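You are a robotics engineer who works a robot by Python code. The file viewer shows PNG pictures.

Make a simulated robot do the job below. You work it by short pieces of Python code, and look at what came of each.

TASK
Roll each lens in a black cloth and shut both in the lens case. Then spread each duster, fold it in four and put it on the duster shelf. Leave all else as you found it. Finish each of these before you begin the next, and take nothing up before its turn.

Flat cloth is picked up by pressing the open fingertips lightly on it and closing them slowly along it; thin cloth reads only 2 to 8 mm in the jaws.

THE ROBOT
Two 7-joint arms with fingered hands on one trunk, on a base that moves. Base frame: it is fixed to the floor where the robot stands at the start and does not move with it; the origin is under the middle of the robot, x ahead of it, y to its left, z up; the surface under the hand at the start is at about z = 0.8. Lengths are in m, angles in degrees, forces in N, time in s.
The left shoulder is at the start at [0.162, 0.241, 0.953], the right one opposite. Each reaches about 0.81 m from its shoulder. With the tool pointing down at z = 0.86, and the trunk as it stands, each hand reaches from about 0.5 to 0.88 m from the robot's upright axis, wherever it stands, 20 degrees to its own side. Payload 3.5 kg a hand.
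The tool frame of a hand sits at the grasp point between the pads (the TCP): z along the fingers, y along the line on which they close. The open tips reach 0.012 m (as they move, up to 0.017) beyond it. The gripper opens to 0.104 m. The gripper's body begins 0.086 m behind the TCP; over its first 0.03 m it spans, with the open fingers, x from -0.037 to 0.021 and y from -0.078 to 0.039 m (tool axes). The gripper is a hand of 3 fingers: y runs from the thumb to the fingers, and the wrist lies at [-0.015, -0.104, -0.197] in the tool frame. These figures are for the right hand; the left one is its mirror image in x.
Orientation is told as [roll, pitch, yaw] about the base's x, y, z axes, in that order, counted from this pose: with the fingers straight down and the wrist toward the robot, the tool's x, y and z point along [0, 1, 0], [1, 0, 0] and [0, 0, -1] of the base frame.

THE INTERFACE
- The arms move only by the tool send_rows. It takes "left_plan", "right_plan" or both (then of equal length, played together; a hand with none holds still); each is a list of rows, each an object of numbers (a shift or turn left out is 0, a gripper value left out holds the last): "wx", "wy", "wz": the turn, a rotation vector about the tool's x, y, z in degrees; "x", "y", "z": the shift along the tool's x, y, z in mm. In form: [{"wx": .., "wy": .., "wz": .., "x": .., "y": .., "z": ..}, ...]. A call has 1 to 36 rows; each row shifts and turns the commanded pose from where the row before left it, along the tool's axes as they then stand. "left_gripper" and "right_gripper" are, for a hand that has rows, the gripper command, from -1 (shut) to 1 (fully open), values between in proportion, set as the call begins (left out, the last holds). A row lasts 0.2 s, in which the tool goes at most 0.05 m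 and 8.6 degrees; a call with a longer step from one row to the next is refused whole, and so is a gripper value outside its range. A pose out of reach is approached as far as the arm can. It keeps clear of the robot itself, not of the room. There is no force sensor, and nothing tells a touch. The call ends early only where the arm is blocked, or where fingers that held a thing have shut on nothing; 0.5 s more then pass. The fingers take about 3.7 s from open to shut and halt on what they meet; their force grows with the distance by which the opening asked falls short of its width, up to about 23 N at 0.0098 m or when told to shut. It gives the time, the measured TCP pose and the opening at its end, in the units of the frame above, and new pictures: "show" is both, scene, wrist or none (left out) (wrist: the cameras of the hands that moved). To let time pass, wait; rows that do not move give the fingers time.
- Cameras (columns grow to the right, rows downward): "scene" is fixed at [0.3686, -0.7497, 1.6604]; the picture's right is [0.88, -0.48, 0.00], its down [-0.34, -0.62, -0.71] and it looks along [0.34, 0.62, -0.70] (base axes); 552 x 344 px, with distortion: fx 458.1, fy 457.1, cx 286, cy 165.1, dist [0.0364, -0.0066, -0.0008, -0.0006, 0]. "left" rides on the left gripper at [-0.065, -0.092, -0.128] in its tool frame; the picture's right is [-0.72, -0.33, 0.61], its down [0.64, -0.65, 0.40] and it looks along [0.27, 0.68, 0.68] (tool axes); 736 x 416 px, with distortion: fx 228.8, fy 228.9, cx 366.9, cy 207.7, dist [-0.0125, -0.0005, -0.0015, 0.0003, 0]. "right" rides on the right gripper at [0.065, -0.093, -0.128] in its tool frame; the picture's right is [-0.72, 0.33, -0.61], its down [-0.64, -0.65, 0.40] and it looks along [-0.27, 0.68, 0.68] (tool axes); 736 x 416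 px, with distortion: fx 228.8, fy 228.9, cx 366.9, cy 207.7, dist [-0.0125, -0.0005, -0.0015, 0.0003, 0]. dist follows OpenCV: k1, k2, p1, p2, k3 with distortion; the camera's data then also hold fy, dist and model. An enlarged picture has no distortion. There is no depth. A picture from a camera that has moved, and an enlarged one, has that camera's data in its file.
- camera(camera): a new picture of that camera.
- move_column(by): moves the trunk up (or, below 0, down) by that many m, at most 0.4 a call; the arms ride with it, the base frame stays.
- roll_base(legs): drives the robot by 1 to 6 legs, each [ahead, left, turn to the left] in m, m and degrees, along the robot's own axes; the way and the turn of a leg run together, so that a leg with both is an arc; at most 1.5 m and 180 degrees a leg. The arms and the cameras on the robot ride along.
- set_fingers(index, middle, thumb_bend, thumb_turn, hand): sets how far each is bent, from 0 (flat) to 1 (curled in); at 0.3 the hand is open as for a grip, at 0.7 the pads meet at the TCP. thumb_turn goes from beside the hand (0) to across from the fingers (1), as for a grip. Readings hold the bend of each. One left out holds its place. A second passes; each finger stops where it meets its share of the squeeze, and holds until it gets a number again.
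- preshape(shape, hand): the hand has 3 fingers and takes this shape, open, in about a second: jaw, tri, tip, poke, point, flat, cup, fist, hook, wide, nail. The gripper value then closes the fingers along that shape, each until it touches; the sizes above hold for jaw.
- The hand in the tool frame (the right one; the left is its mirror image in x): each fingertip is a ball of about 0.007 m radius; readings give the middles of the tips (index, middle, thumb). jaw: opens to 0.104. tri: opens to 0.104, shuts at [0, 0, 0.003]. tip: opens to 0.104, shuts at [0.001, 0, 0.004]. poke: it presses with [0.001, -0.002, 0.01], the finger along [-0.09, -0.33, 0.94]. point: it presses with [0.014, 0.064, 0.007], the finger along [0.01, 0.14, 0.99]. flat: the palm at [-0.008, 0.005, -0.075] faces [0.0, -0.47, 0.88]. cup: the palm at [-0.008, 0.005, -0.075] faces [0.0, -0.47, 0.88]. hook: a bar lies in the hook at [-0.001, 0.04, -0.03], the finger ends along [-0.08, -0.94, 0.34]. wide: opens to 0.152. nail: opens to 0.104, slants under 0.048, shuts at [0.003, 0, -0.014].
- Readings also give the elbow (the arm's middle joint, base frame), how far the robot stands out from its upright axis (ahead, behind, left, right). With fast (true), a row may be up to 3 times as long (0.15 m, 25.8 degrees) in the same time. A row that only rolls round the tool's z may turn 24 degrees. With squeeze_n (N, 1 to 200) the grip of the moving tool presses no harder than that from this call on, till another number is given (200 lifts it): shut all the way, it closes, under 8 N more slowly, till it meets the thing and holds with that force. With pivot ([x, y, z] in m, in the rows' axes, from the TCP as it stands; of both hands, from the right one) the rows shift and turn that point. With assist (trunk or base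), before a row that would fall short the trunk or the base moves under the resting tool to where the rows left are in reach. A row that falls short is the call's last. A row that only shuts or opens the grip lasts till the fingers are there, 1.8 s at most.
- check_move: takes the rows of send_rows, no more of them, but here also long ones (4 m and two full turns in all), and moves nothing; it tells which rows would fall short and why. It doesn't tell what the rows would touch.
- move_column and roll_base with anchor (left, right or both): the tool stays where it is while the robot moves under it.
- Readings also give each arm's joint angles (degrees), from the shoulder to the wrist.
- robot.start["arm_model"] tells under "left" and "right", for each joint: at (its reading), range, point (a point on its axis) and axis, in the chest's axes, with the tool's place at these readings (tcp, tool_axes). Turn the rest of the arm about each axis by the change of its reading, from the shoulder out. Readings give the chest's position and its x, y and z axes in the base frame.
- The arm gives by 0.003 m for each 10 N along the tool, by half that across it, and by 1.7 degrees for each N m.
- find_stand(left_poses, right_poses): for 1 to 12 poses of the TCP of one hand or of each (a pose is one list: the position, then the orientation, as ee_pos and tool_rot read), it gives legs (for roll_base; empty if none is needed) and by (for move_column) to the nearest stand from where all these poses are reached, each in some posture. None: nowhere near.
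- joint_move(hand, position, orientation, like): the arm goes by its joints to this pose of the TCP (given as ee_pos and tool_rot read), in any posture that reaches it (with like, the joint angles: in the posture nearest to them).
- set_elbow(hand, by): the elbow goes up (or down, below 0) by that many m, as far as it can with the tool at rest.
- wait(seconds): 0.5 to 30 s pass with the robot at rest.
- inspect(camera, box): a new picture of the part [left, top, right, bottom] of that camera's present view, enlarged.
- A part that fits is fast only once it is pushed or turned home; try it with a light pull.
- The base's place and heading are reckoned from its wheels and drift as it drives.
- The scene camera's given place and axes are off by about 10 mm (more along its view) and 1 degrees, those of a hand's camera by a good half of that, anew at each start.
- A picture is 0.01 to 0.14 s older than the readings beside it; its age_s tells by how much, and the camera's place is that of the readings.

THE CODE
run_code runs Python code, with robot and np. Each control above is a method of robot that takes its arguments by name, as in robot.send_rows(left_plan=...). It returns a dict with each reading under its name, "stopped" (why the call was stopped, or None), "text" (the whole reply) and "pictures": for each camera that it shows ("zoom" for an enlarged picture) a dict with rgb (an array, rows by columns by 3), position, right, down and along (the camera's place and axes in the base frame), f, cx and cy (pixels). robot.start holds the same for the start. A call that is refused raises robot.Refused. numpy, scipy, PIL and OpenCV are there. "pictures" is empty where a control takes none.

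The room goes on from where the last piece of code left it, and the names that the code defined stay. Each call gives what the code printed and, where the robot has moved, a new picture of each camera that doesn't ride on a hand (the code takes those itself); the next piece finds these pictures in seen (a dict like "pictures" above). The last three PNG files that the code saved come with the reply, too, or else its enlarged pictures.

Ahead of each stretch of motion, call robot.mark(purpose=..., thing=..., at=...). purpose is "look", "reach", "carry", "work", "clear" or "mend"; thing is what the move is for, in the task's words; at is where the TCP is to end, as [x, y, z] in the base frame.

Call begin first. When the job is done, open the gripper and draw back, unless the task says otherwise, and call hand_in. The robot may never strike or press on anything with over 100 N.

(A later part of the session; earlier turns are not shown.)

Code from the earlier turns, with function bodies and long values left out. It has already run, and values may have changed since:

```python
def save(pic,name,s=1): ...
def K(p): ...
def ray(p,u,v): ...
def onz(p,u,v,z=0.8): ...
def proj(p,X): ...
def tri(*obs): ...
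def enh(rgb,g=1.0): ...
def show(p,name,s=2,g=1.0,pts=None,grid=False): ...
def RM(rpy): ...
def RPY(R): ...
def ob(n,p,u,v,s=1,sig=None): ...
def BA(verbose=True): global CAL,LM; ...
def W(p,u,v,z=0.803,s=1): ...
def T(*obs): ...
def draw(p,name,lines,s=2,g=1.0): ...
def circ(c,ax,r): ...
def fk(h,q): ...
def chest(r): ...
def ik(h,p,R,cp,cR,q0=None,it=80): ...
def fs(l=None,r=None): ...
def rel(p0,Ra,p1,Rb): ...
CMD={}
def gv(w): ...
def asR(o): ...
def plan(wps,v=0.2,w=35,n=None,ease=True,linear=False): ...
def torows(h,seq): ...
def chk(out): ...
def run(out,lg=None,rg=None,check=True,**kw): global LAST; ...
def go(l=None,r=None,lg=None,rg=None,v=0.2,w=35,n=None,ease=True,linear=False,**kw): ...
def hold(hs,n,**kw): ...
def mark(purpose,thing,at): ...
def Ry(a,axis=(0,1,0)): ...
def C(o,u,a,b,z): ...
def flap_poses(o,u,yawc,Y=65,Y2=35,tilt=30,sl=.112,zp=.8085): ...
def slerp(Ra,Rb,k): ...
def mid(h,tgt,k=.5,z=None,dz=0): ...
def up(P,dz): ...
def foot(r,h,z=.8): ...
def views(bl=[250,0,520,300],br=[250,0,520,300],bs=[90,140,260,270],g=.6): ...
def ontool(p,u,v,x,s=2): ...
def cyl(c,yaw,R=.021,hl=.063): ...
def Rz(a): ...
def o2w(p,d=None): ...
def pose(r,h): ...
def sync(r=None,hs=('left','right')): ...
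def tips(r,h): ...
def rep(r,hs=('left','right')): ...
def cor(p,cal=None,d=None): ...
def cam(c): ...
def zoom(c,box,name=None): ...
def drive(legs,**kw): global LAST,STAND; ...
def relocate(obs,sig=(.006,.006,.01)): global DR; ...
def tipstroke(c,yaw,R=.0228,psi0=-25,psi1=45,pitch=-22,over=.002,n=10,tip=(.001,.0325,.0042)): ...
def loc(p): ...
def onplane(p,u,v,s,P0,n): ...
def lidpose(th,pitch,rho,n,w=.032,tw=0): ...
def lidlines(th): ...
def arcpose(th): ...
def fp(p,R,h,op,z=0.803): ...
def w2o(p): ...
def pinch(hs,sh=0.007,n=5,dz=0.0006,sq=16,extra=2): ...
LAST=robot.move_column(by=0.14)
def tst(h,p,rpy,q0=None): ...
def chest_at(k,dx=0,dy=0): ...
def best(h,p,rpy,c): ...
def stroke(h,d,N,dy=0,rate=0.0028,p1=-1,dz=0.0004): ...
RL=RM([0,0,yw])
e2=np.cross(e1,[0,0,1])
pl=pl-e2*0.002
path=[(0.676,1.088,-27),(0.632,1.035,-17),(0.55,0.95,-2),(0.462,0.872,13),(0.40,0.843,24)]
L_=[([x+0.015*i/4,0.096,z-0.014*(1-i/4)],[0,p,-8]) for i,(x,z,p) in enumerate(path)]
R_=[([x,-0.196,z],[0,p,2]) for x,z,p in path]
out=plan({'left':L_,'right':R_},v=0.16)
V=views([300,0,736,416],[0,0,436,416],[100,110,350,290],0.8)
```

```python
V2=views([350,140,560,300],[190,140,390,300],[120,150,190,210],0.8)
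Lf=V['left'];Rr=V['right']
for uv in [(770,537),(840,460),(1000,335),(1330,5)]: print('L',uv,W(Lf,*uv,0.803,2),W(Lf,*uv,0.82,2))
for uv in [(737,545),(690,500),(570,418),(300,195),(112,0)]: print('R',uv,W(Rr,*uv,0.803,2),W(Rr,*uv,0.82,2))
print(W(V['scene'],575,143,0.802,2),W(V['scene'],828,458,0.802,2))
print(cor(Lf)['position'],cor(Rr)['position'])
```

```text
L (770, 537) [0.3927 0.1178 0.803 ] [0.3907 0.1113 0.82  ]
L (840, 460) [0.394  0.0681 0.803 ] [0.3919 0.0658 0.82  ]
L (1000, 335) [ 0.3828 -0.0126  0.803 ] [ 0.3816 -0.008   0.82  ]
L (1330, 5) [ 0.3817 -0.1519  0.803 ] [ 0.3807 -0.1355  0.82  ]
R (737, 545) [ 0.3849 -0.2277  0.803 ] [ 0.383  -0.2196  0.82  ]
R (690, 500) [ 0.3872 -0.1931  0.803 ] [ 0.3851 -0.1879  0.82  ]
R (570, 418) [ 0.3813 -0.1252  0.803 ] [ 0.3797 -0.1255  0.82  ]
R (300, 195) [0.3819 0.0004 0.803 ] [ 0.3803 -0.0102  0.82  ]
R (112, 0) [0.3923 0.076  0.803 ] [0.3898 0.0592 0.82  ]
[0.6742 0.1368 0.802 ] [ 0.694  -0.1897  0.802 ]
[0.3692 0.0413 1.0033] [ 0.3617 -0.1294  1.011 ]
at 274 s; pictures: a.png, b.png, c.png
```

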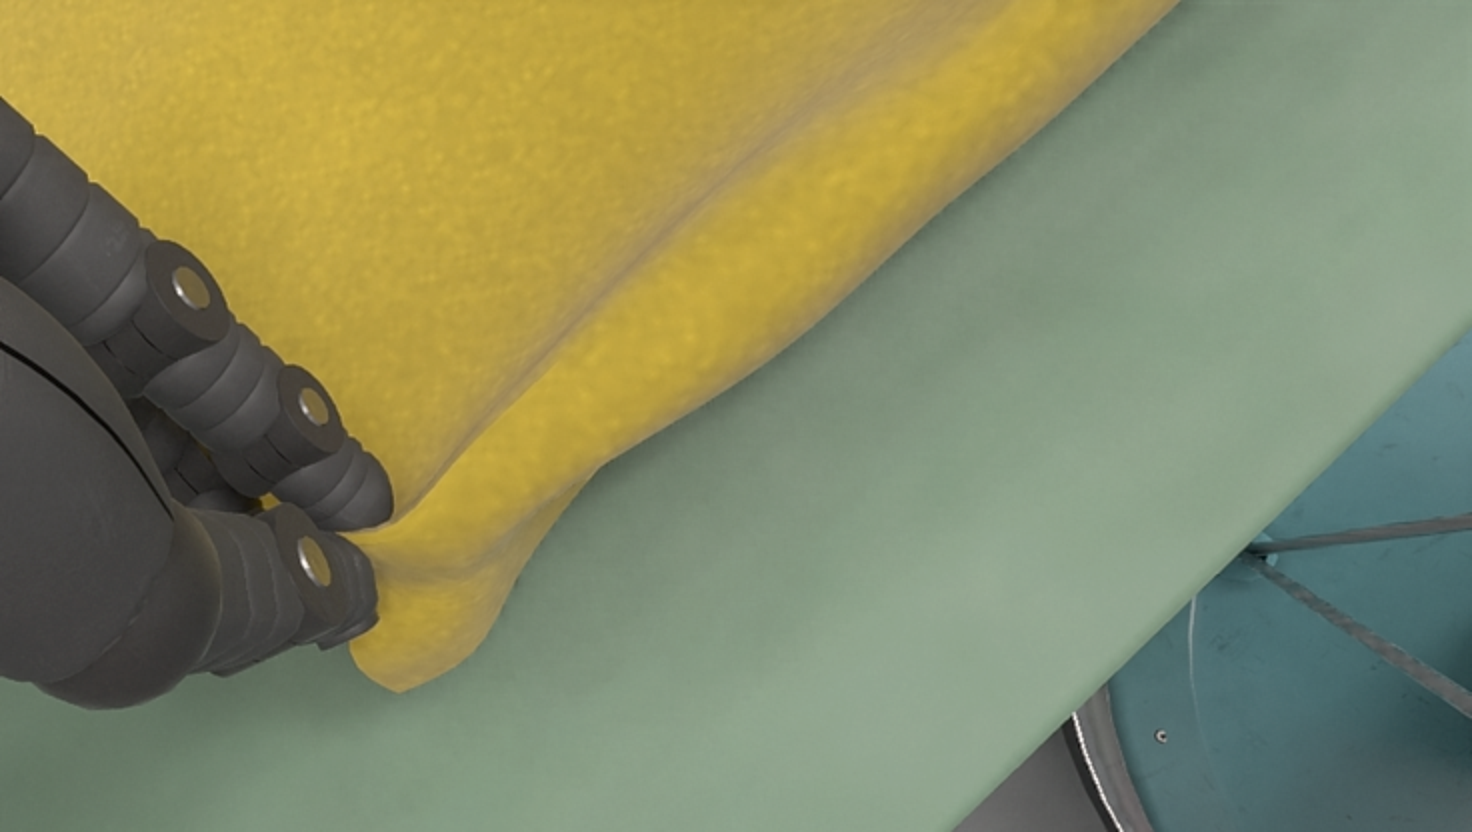

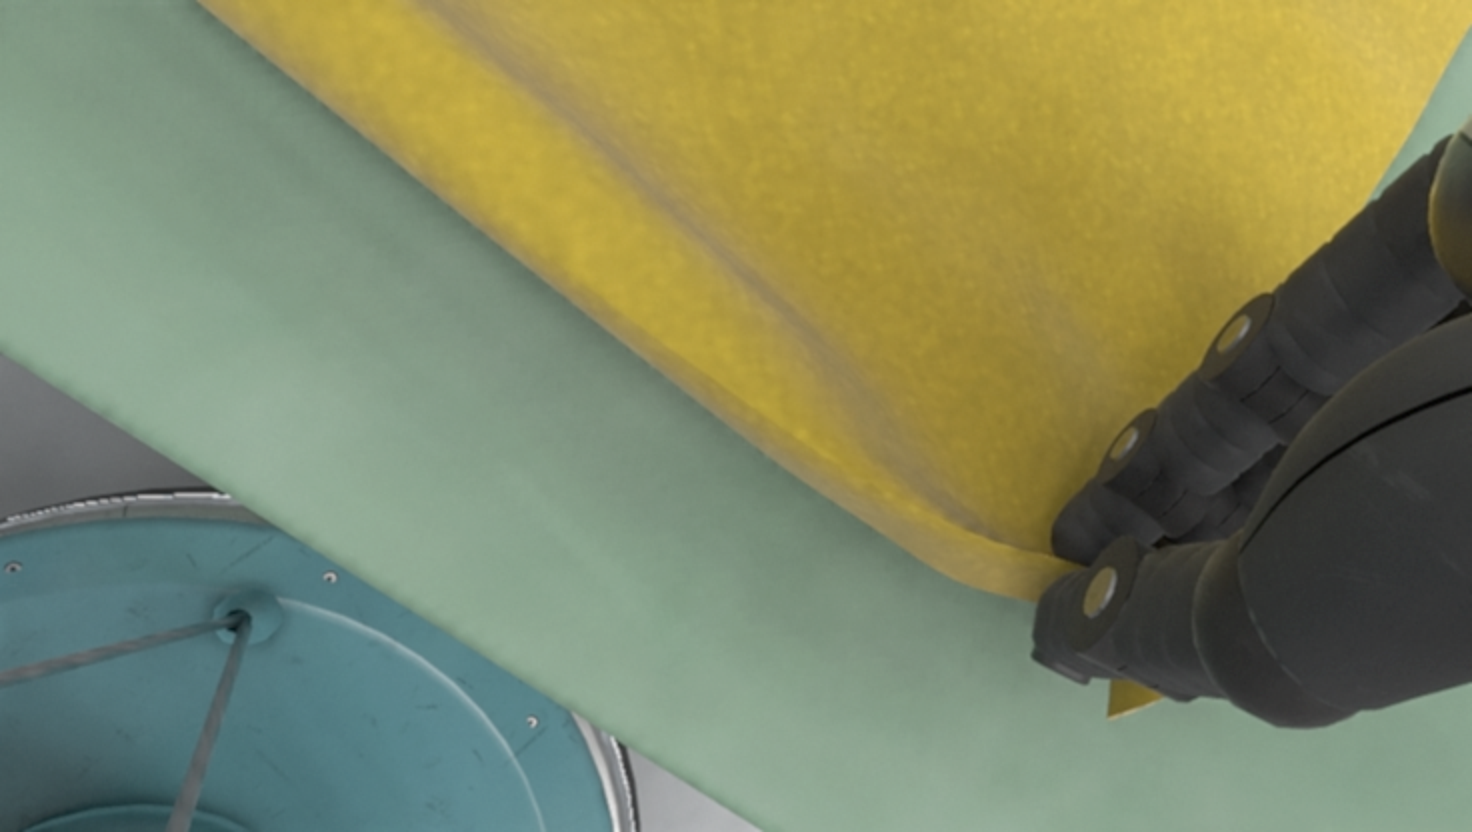

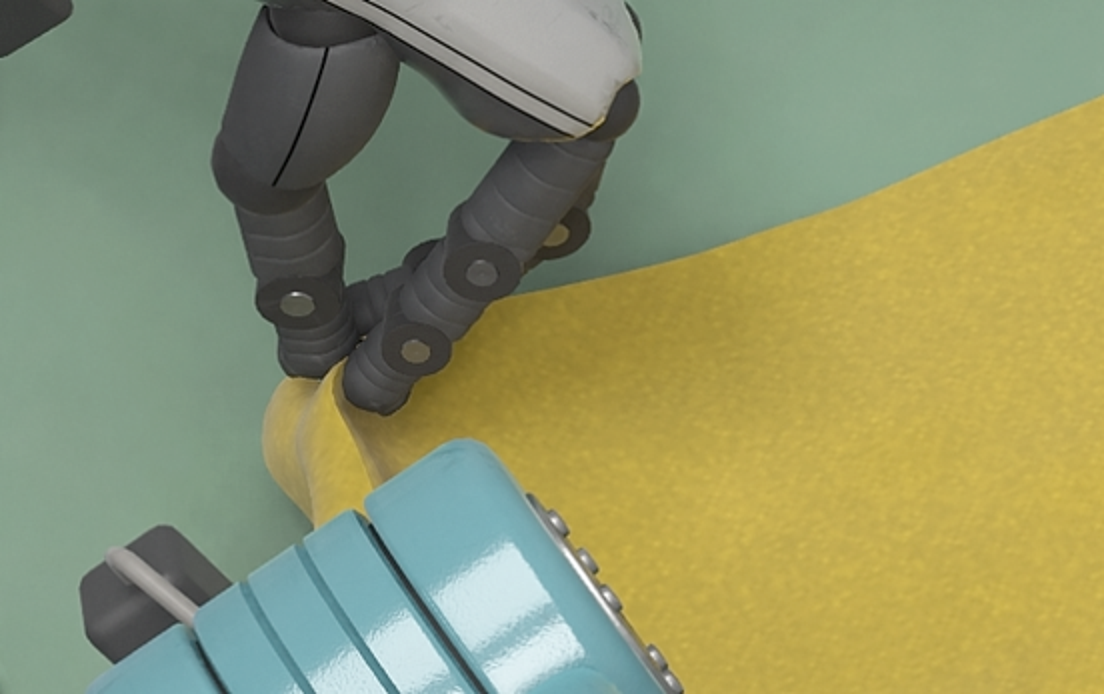

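```python
path=[(0.406,0.835,21),(0.418,0.824,13),(0.427,0.816,4),(0.429,0.8112,0)]
L_=[([x+0.017,0.099,z],[0,p,-6]) for x,z,p in path]
R_=[([x,-0.198,z],[0,p,0]) for x,z,p in path]
out=plan({'left':L_,'right':R_},v=0.06,w=28)
print(len(out['left']),chk(out))
mark('work','yellow duster',R_[-1][0])
run(out)
V=views([300,0,736,416],[0,0,436,416],[100,110,350,290],0.8)
```

```text
7 ['every row is in reach']
left [0.4446 0.0994 0.8144] [-0.4  0.2 -6.2] err [-1.4  0.4  3.2] [-0.4  0.2 -0.2] w 0.0 tips [[-0.0081, 0.0023, 0.0032], [0.0102, 0.0004, 0.0029], [0.0017, -0.009, 0.0024]] q [37.9, 58.8, -74.6, 120.6, 11.3, -58.4, 71.8]
right [ 0.4275 -0.1972  0.8149] [0.  0.1 0. ] err [-1.5  0.8  3.7] [-0.   0.1  0. ] w 0.0 tips [[0.0041, 0.0053, 0.0052], [-0.0117, 0.0041, 0.0039], [0.0, -0.0081, 0.0036]] q [72.3, 23.0, -116.8, 115.3, -162.7, 82.3, -66.6]
t 276.4 stopped None chest [0.0822, -0.1285, 1.251] base [0.048, -0.1321, -0.6]
at 276 s; pictures: scene, a.png, b.png, c.png
```

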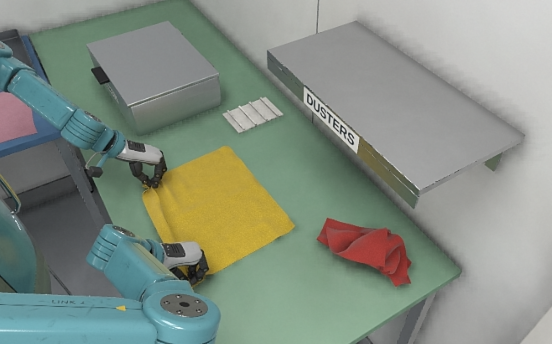

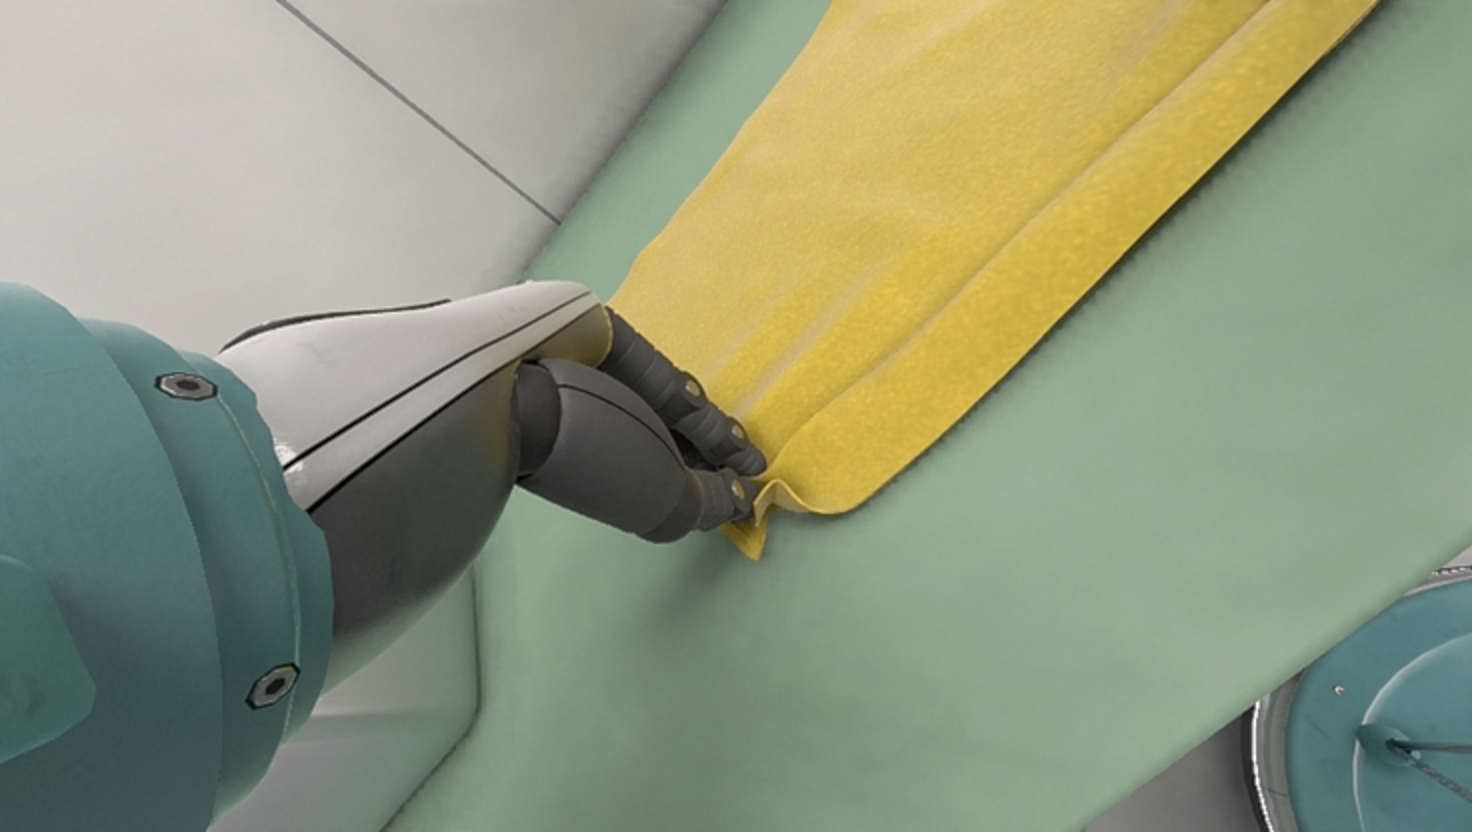

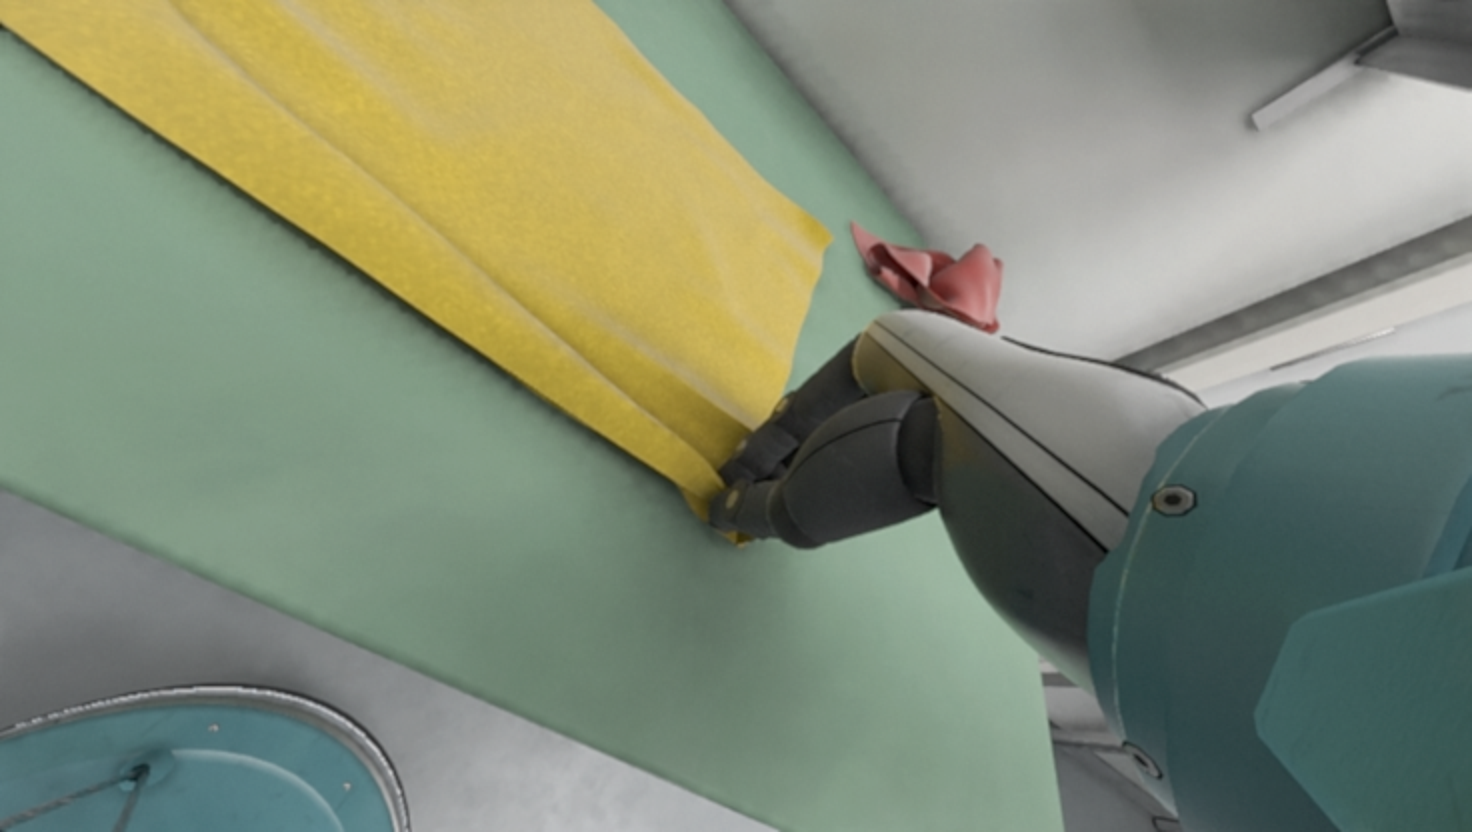

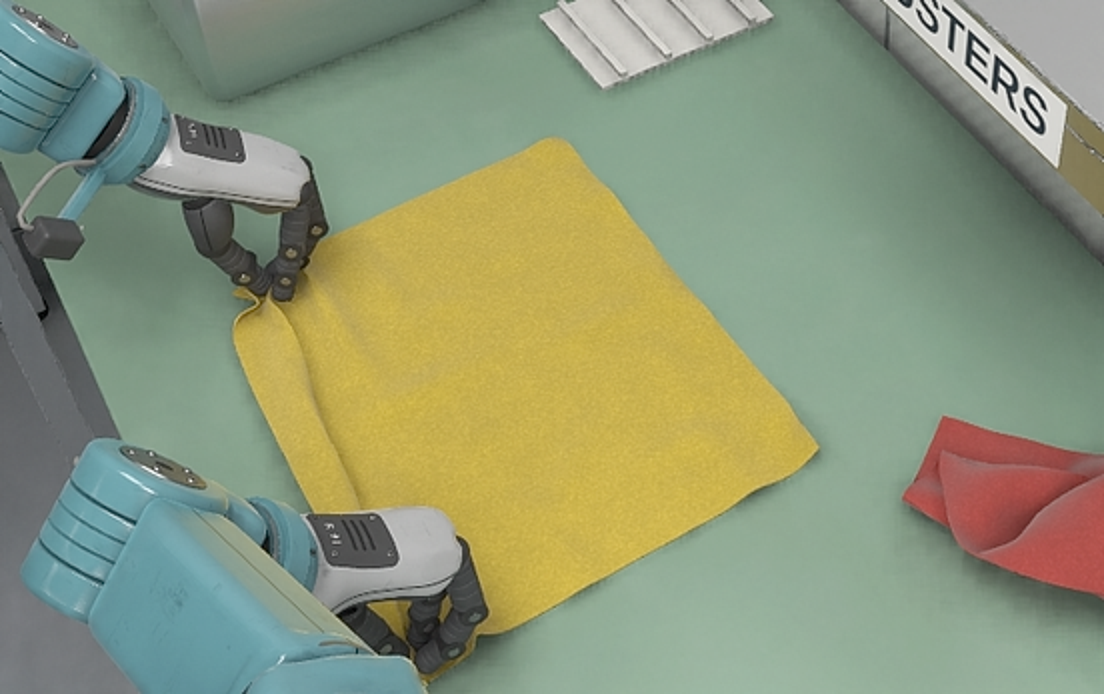

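```python
Z1=zoom('scene',[205,135,275,185]);Z2=zoom('scene',[255,195,315,255]);Z3=zoom('left',[330,10,470,170])
show(Z1,'a.png',2,0.8);show(Z2,'b.png',2,0.8);show(Z3,'c.png',2,0.8)
S=V['scene']
for uv in [(555,138),(610,188),(700,300),(790,405),(820,450),(500,632),(320,243),(235,330),(305,510)]: print(uv,W(S,*uv,0.802,2))
```

```text
(555, 138) [0.6638 0.1485 0.802 ]
(610, 188) [0.6767 0.0833 0.802 ]
(700, 300) [ 0.6843 -0.0394  0.802 ]
(790, 405) [ 0.6936 -0.1434  0.802 ]
(820, 450) [ 0.6927 -0.1822  0.802 ]
(500, 632) [ 0.4766 -0.2042  0.802 ]
(320, 243) [0.4845 0.1311 0.802 ]
(235, 330) [0.4121 0.0835 0.802 ]
(305, 510) [ 0.4077 -0.0729  0.802 ]
at 276 s; pictures: a.png, b.png, c.png
```

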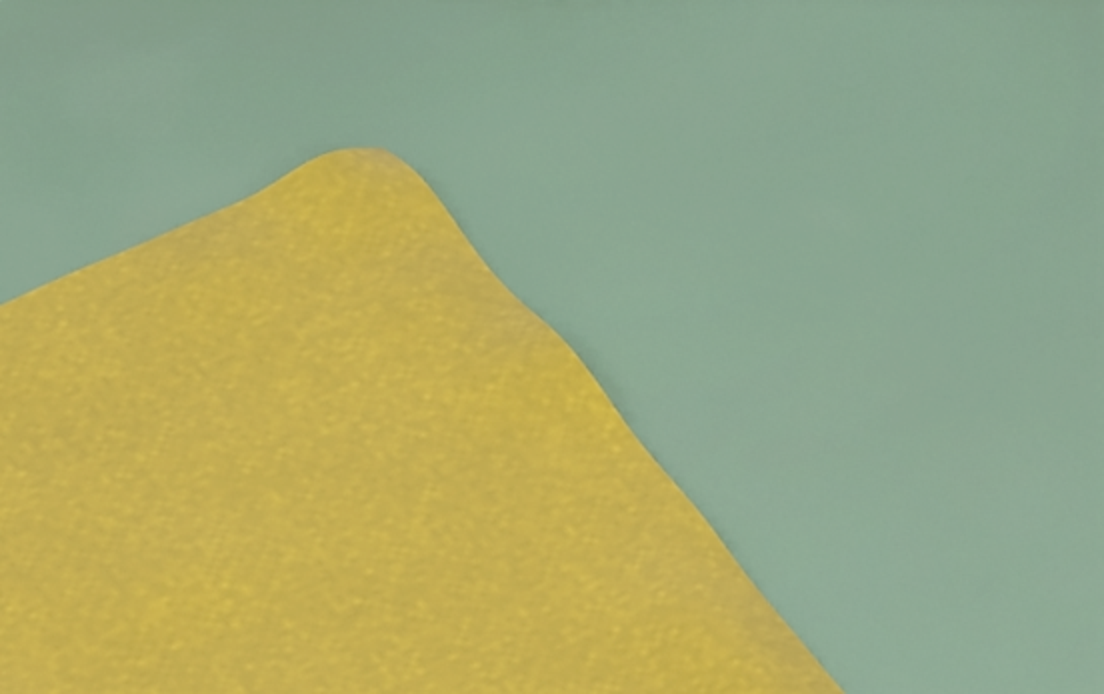

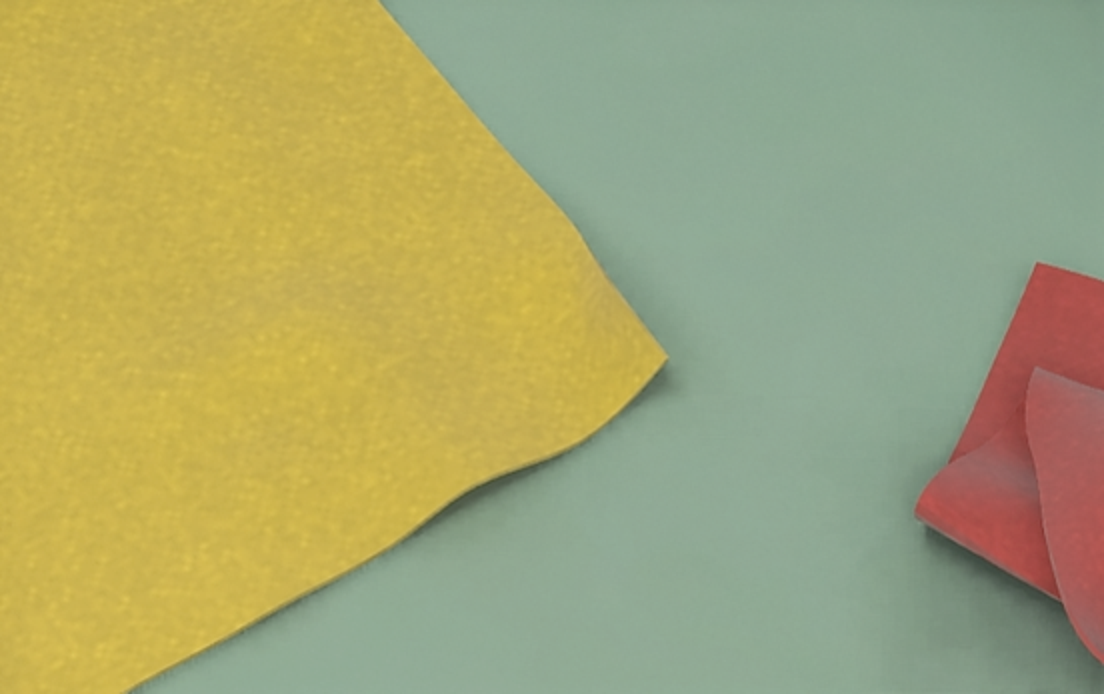

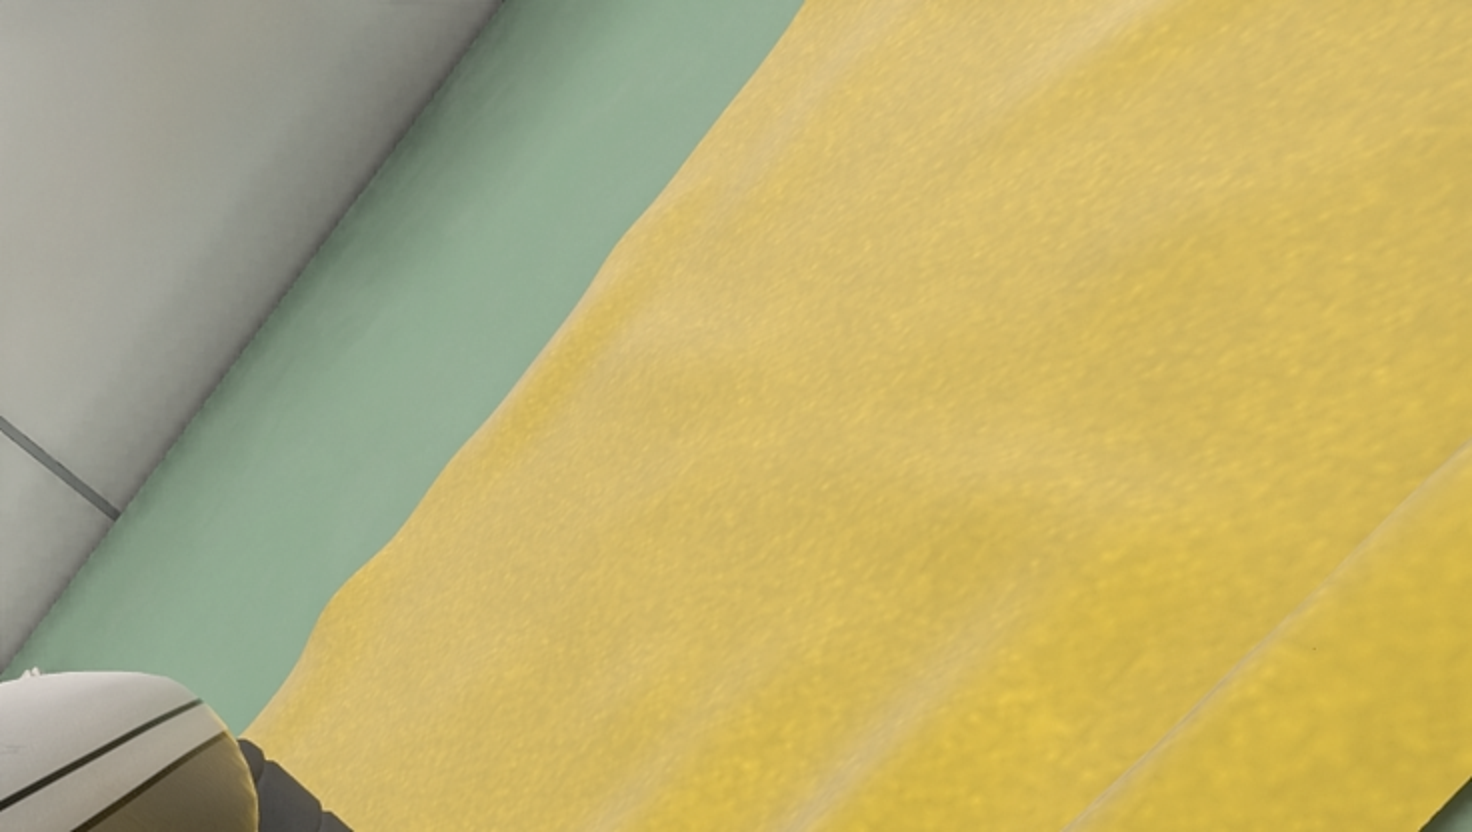

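```python
a=CMD['left'][0];b=CMD['right'][0]
mark('work','yellow duster',b+[-0.04,-0.006,0])
go(l=[(a+[-0.034,0.003,0.0025],[0,-2,-6])],r=[(b+[-0.026,-0.002,0.0025],[0,-2,-3])],n=4)
a=CMD['left'][0];b=CMD['right'][0]
Lr=[];Rr_=[]
for k,f in enumerate([0.15,0.35,0.55,0.75,0.9,1.0]):
    zz=[0.8118,0.8108,0.8108,0.8108,0.8108,0.8108][k];pt=[-3.5,-5,-5,-5,-5,-5][k]
    Lr.append((np.array([a[0]-0.016*f,a[1]+0.008*f,zz]),RM([0,pt,-6])));Rr_.append((np.array([b[0]-0.011*f,b[1]-0.005*f,zz]),RM([0,pt,-3-3*f])))
out={'left':Lr,'right':Rr_};print(chk(out))
run(out,lg=gv(0.034),rg=gv(0.034))
V=views([300,0,736,416],[0,0,436,416],[100,110,350,290],0.8)
```

```text
left [0.4101 0.1025 0.8157] [-0.2 -1.8 -6.2] err [-1.9  0.5  2. ] [-0.2  0.2 -0.2] w 0.0 tips [[-0.0081, 0.0023, 0.0032], [0.0102, 0.0004, 0.0029], [0.0017, -0.009, 0.0024]] q [32.3, 62.5, -75.2, 126.8, 2.2, -59.6, 77.4]
right [ 0.4013 -0.1997  0.8159] [ 0.  -2.  -3.2] err [-1.7  0.3  2.2] [-0.  -0.  -0.2] w 0.0 tips [[0.0034, 0.0045, 0.0052], [-0.0117, 0.0041, 0.0039], [0.0, -0.0081, 0.0036]] q [73.8, 19.5, -122.9, 119.3, -164.1, 89.2, -56.1]
t 278.0 stopped None chest [0.0828, -0.1284, 1.251] base [0.048, -0.1321, -0.6]
['every row is in reach']
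left [0.3956 0.1106 0.8165] [-0.4 -4.5 -6.1] err [-0.4  0.6  5.7] [-0.3  0.5 -0.1] w 0.036 tips [[-0.0056, 0.0236, 0.0047], [0.0109, 0.0249, 0.0039], [-0.0014, -0.0271, 0.0027]] q [28.2, 65.7, -75.2, 129.2, -5.4, -57.9, 81.9]
right [ 0.3909 -0.2046  0.8137] [ 0.2 -4.9 -6.2] err [-1.1  0.4  2.9] [ 0.2  0.1 -0.1] w 0.0353 tips [[0.0061, 0.0236, 0.0043], [-0.0108, 0.0238, 0.004], [-0.0003, -0.026, 0.0027]] q [77.0, 14.4, -130.0, 120.4, -163.4, 93.5, -45.0]
t 279.7 stopped None chest [0.0827, -0.1287, 1.2501] base [0.048, -0.1321, -0.6]
at 280 s; pictures: scene, a.png, b.png, c.png
```

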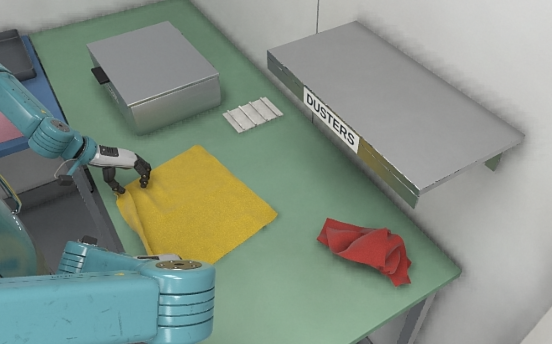

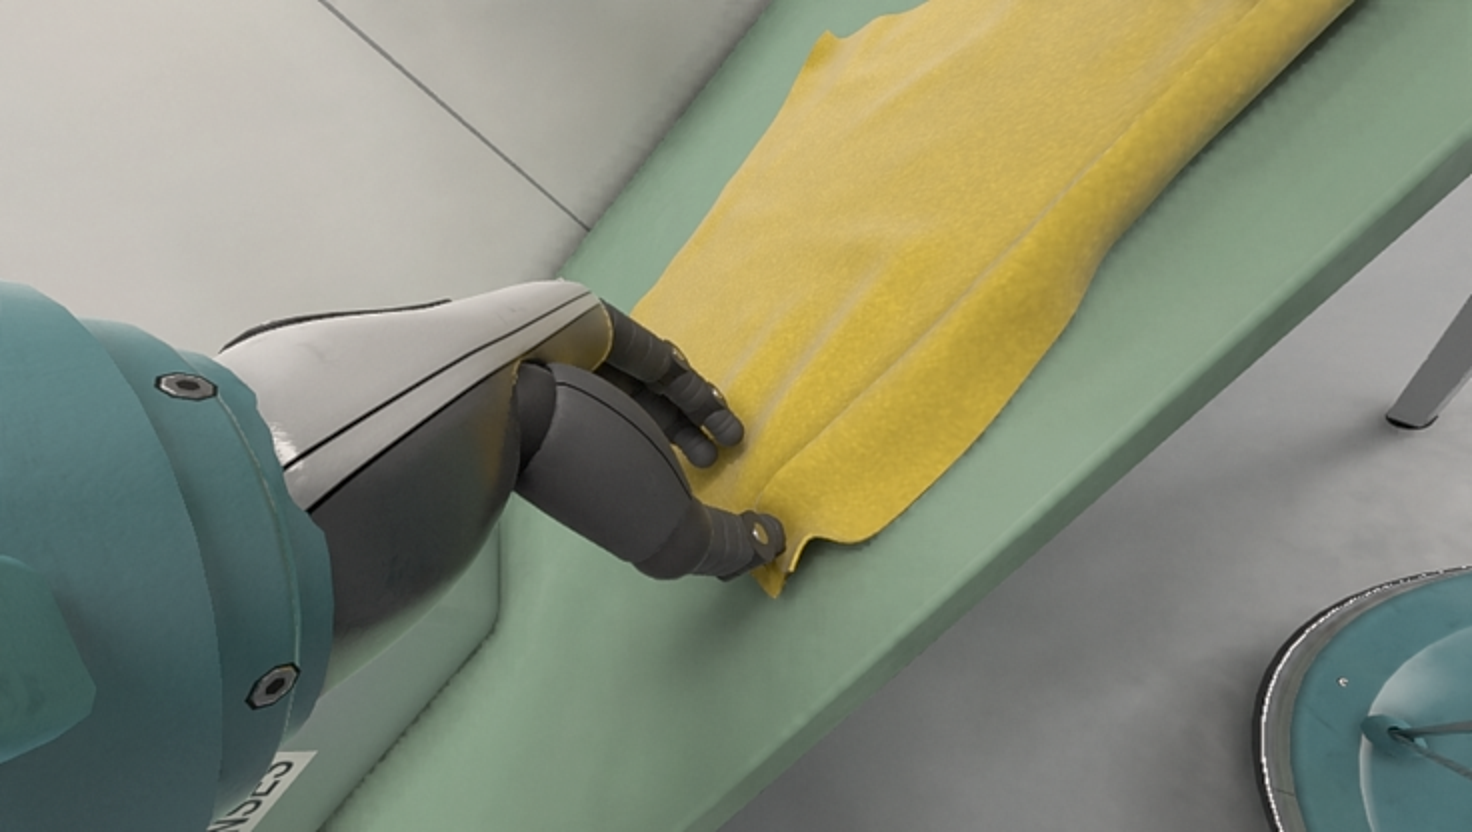

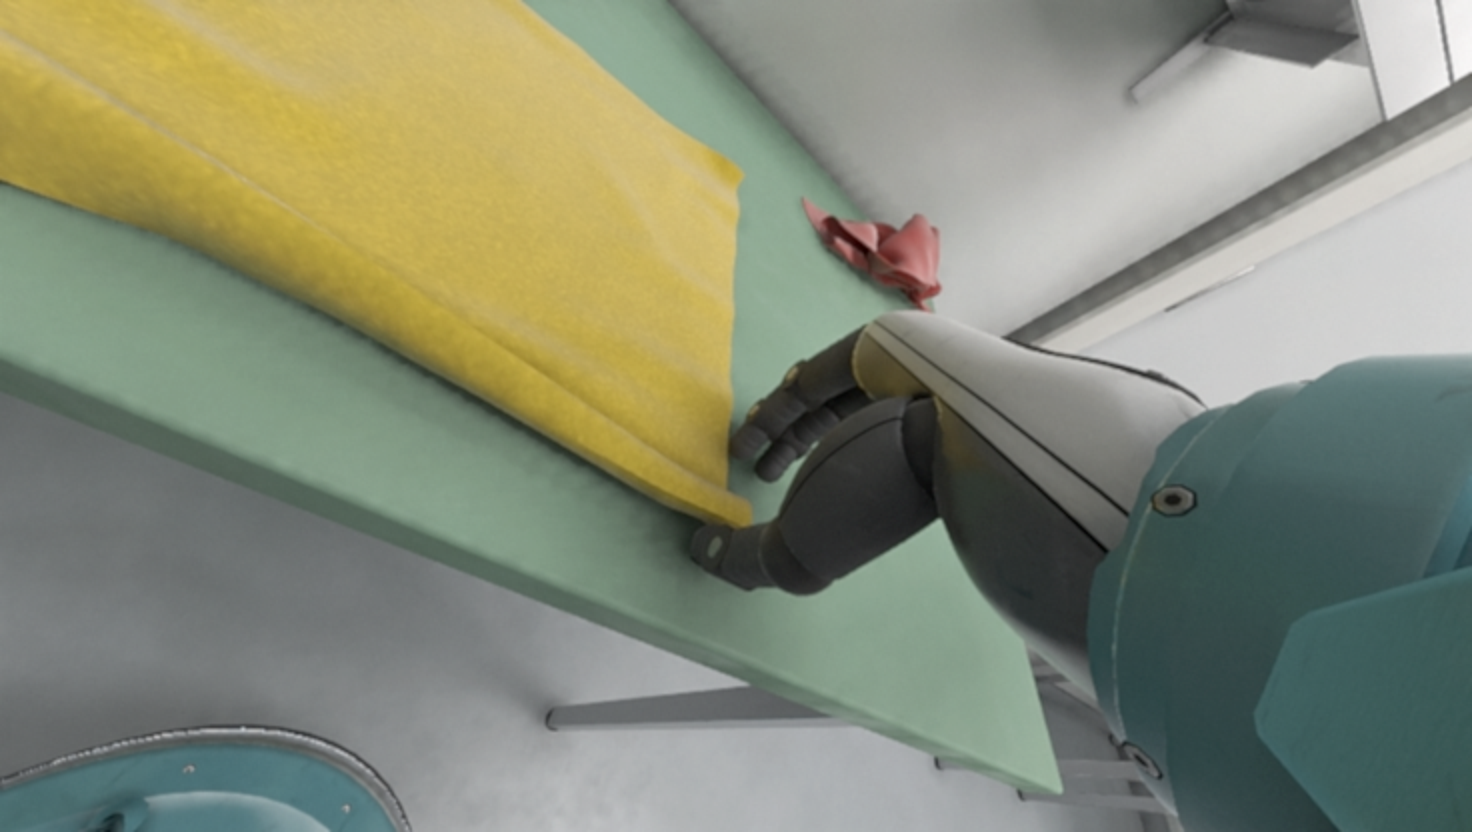

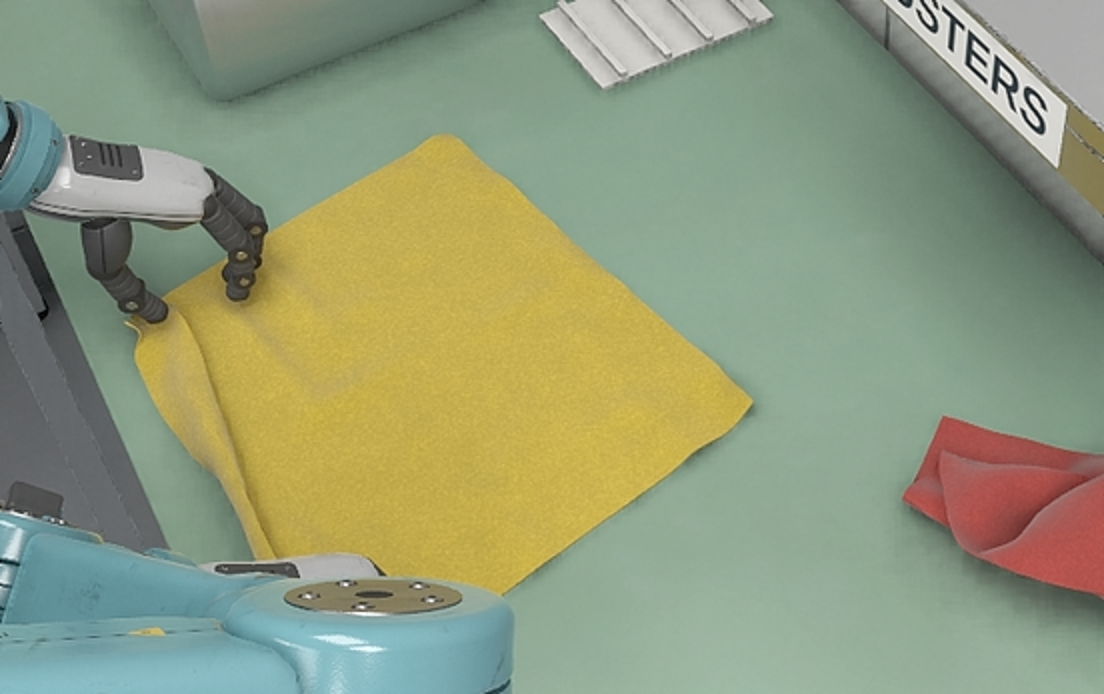

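```python
S=V['scene'];Lf=V['left'];Rr=V['right']
for n,uv in [('FL',(445,133)),('FR',(753,401)),('farmid',(590,258)),('Ledge',(300,212)),('Redge',(505,590)),('rollin',(200,360)),('rollin',(235,470)),('rollin',(272,555)),('out',(137,365)),('out',(212,472))]: print(n,W(S,*uv,0.802,2))
for uv in [(765,490),(900,355),(1030,230),(1150,70)]: print('Lin',W(Lf,*uv,0.81,2))
for uv in [(870,540),(1000,410),(1110,250),(1350,5)]: print('Lout',W(Lf,*uv,0.803,2))
for uv in [(240,180),(470,325),(700,480),(752,505)]: print('Rin',W(Rr,*uv,0.81,2))
for uv in [(700,830),(1472,120)]: print('edge',W(Lf,*uv,0.799,2))
for uv in [(0,355),(1060,788)]: print('edge',W(Rr,*uv,0.799,2))
c=chest(LAST)
for h,p,r in [('left',[0.43,0.01,0.812],[0,0,-80]),('left',[0.345,0.01,0.812],[0,0,-80]),('left',[0.49,-0.03,0.812],[0,0,-80]),('right',[0.60,-0.02,0.812],[0,0,25]),('right',[0.515,-0.02,0.812],[0,0,25]),('right',[0.66,-0.08,0.812],[0,0,20]),('right',[0.60,-0.02,0.812],[0,0,40]),('right',[0.515,-0.02,0.812],[0,0,40])]:
    b=best(h,p,r,c);print(h,p,r,round(b[0],1),b[1].round(0))
```

```text
FL [0.5973 0.1918 0.802 ]
FR [ 0.6751 -0.1296  0.802 ]
farmid [0.6373 0.0297 0.802 ]
Ledge [0.4819 0.166  0.802 ]
Redge [ 0.4893 -0.1805  0.802 ]
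rollin [0.3855 0.0699 0.802 ]
rollin [ 0.3801 -0.0246  0.802 ]
rollin [ 0.3813 -0.0937  0.802 ]
out [0.3496 0.0853 0.802 ]
out [ 0.3676 -0.0193  0.802 ]
Lin [0.386  0.1045 0.81  ]
Lin [0.3884 0.034  0.81  ]
Lin [ 0.3889 -0.0234  0.81  ]
Lin [ 0.4031 -0.0871  0.81  ]
Lout [0.3475 0.0853 0.803 ]
Lout [0.3519 0.0292 0.803 ]
Lout [ 0.3674 -0.0284  0.803 ]
Lout [ 0.3742 -0.1146  0.803 ]
Rin [ 0.3882 -0.0264  0.81  ]
Rin [ 0.3899 -0.0909  0.81  ]
Rin [ 0.3882 -0.188   0.81  ]
Rin [ 0.3922 -0.2152  0.81  ]
edge [0.3145 0.1852 0.799 ]
edge [ 0.3327 -0.0822  0.799 ]
edge [ 0.3276 -0.0371  0.799 ]
edge [ 0.3521 -0.4788  0.799 ]
left [0.43, 0.01, 0.812] [0, 0, -80] 39.7 [ 61.  50. -92. 104.  80. -35. -33.]
left [0.345, 0.01, 0.812] [0, 0, -80] 23.3 [ 37.  57. -74. 121.  59. -42. -22.]
left [0.49, -0.03, 0.812] [0, 0, -80] 54.6 [ 63.  38. -89.  89.  87. -39. -38.]
right [0.6, -0.02, 0.812] [0, 0, 25] 11.7 [  73.  -11. -109.   45. -131.   39. -121.]
right [0.515, -0.02, 0.812] [0, 0, 25] 18.5 [  76.   -5. -115.   74. -146.   52.  -96.]
right [0.66, -0.08, 0.812] [0, 0, 20] 11.7 [  72.  -11. -105.   29. -119.   34. -138.]
right [0.6, -0.02, 0.812] [0, 0, 40] 13.3 [  74.  -10. -110.   43. -115.   30. -148.]
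right [0.515, -0.02, 0.812] [0, 0, 40] 22.0 [  75.   -1. -112.   74. -142.   42. -115.]
at 280 s; pictures: none, as the robot has not moved
```

```python
a=CMD['left'][0];b=CMD['right'][0]
pl=np.array([0.423,0.02,0.8100]);pr=np.array([0.612,-0.045,0.8103])
RL=RM([0,0,-80]);RR=RM([0,0,30])
out=plan({'left':[(a+[0.001,0,0.024],[0,-3,-12]),([0.41,0.07,0.85],[0,0,-50]),(pl+[0,0.003,0.022],[0,0,-78]),(pl,RL)],
 'right':[(b+[0.003,0,0.024],[0,0,-6]),([0.53,-0.15,0.855],[0,0,10]),(pr+[-0.003,-0.004,0.022],[0,0,29]),(pr,RR)]},v=0.16,w=40)
print(len(out['left']),chk(out))
mark('mend','yellow duster',pl)
run(out)
V=views([250,0,736,416],[0,0,486,416],[100,110,350,290],0.8)
```

```text
13 ['every row is in reach']
left [0.4211 0.0204 0.8131] [ -0.4  -0.3 -80. ] err [-1.9  0.4  3.1] [-0.4  0.3  0. ] w 0.0338 tips [[-0.0056, 0.0236, 0.0047], [0.0113, 0.0236, 0.0039], [0.0002, -0.026, 0.0033]] q [64.2, 52.3, -97.7, 105.7, 83.2, -31.7, -34.6]
right [ 0.6102 -0.0444  0.8127] [ 0.   0.  29.7] err [-1.8  0.6  2.4] [-0.   0.  -0.3] w 0.0322 tips [[0.0061, 0.0236, 0.0043], [-0.0108, 0.0238, 0.004], [0.0005, -0.0255, 0.004]] q [75.1, -6.3, -110.6, 49.2, -126.9, 34.9, -127.0]
t 282.8 stopped None chest [0.0823, -0.1285, 1.2507] base [0.048, -0.1321, -0.6]
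at 283 s; pictures: scene, a.png, b.png, c.png
```

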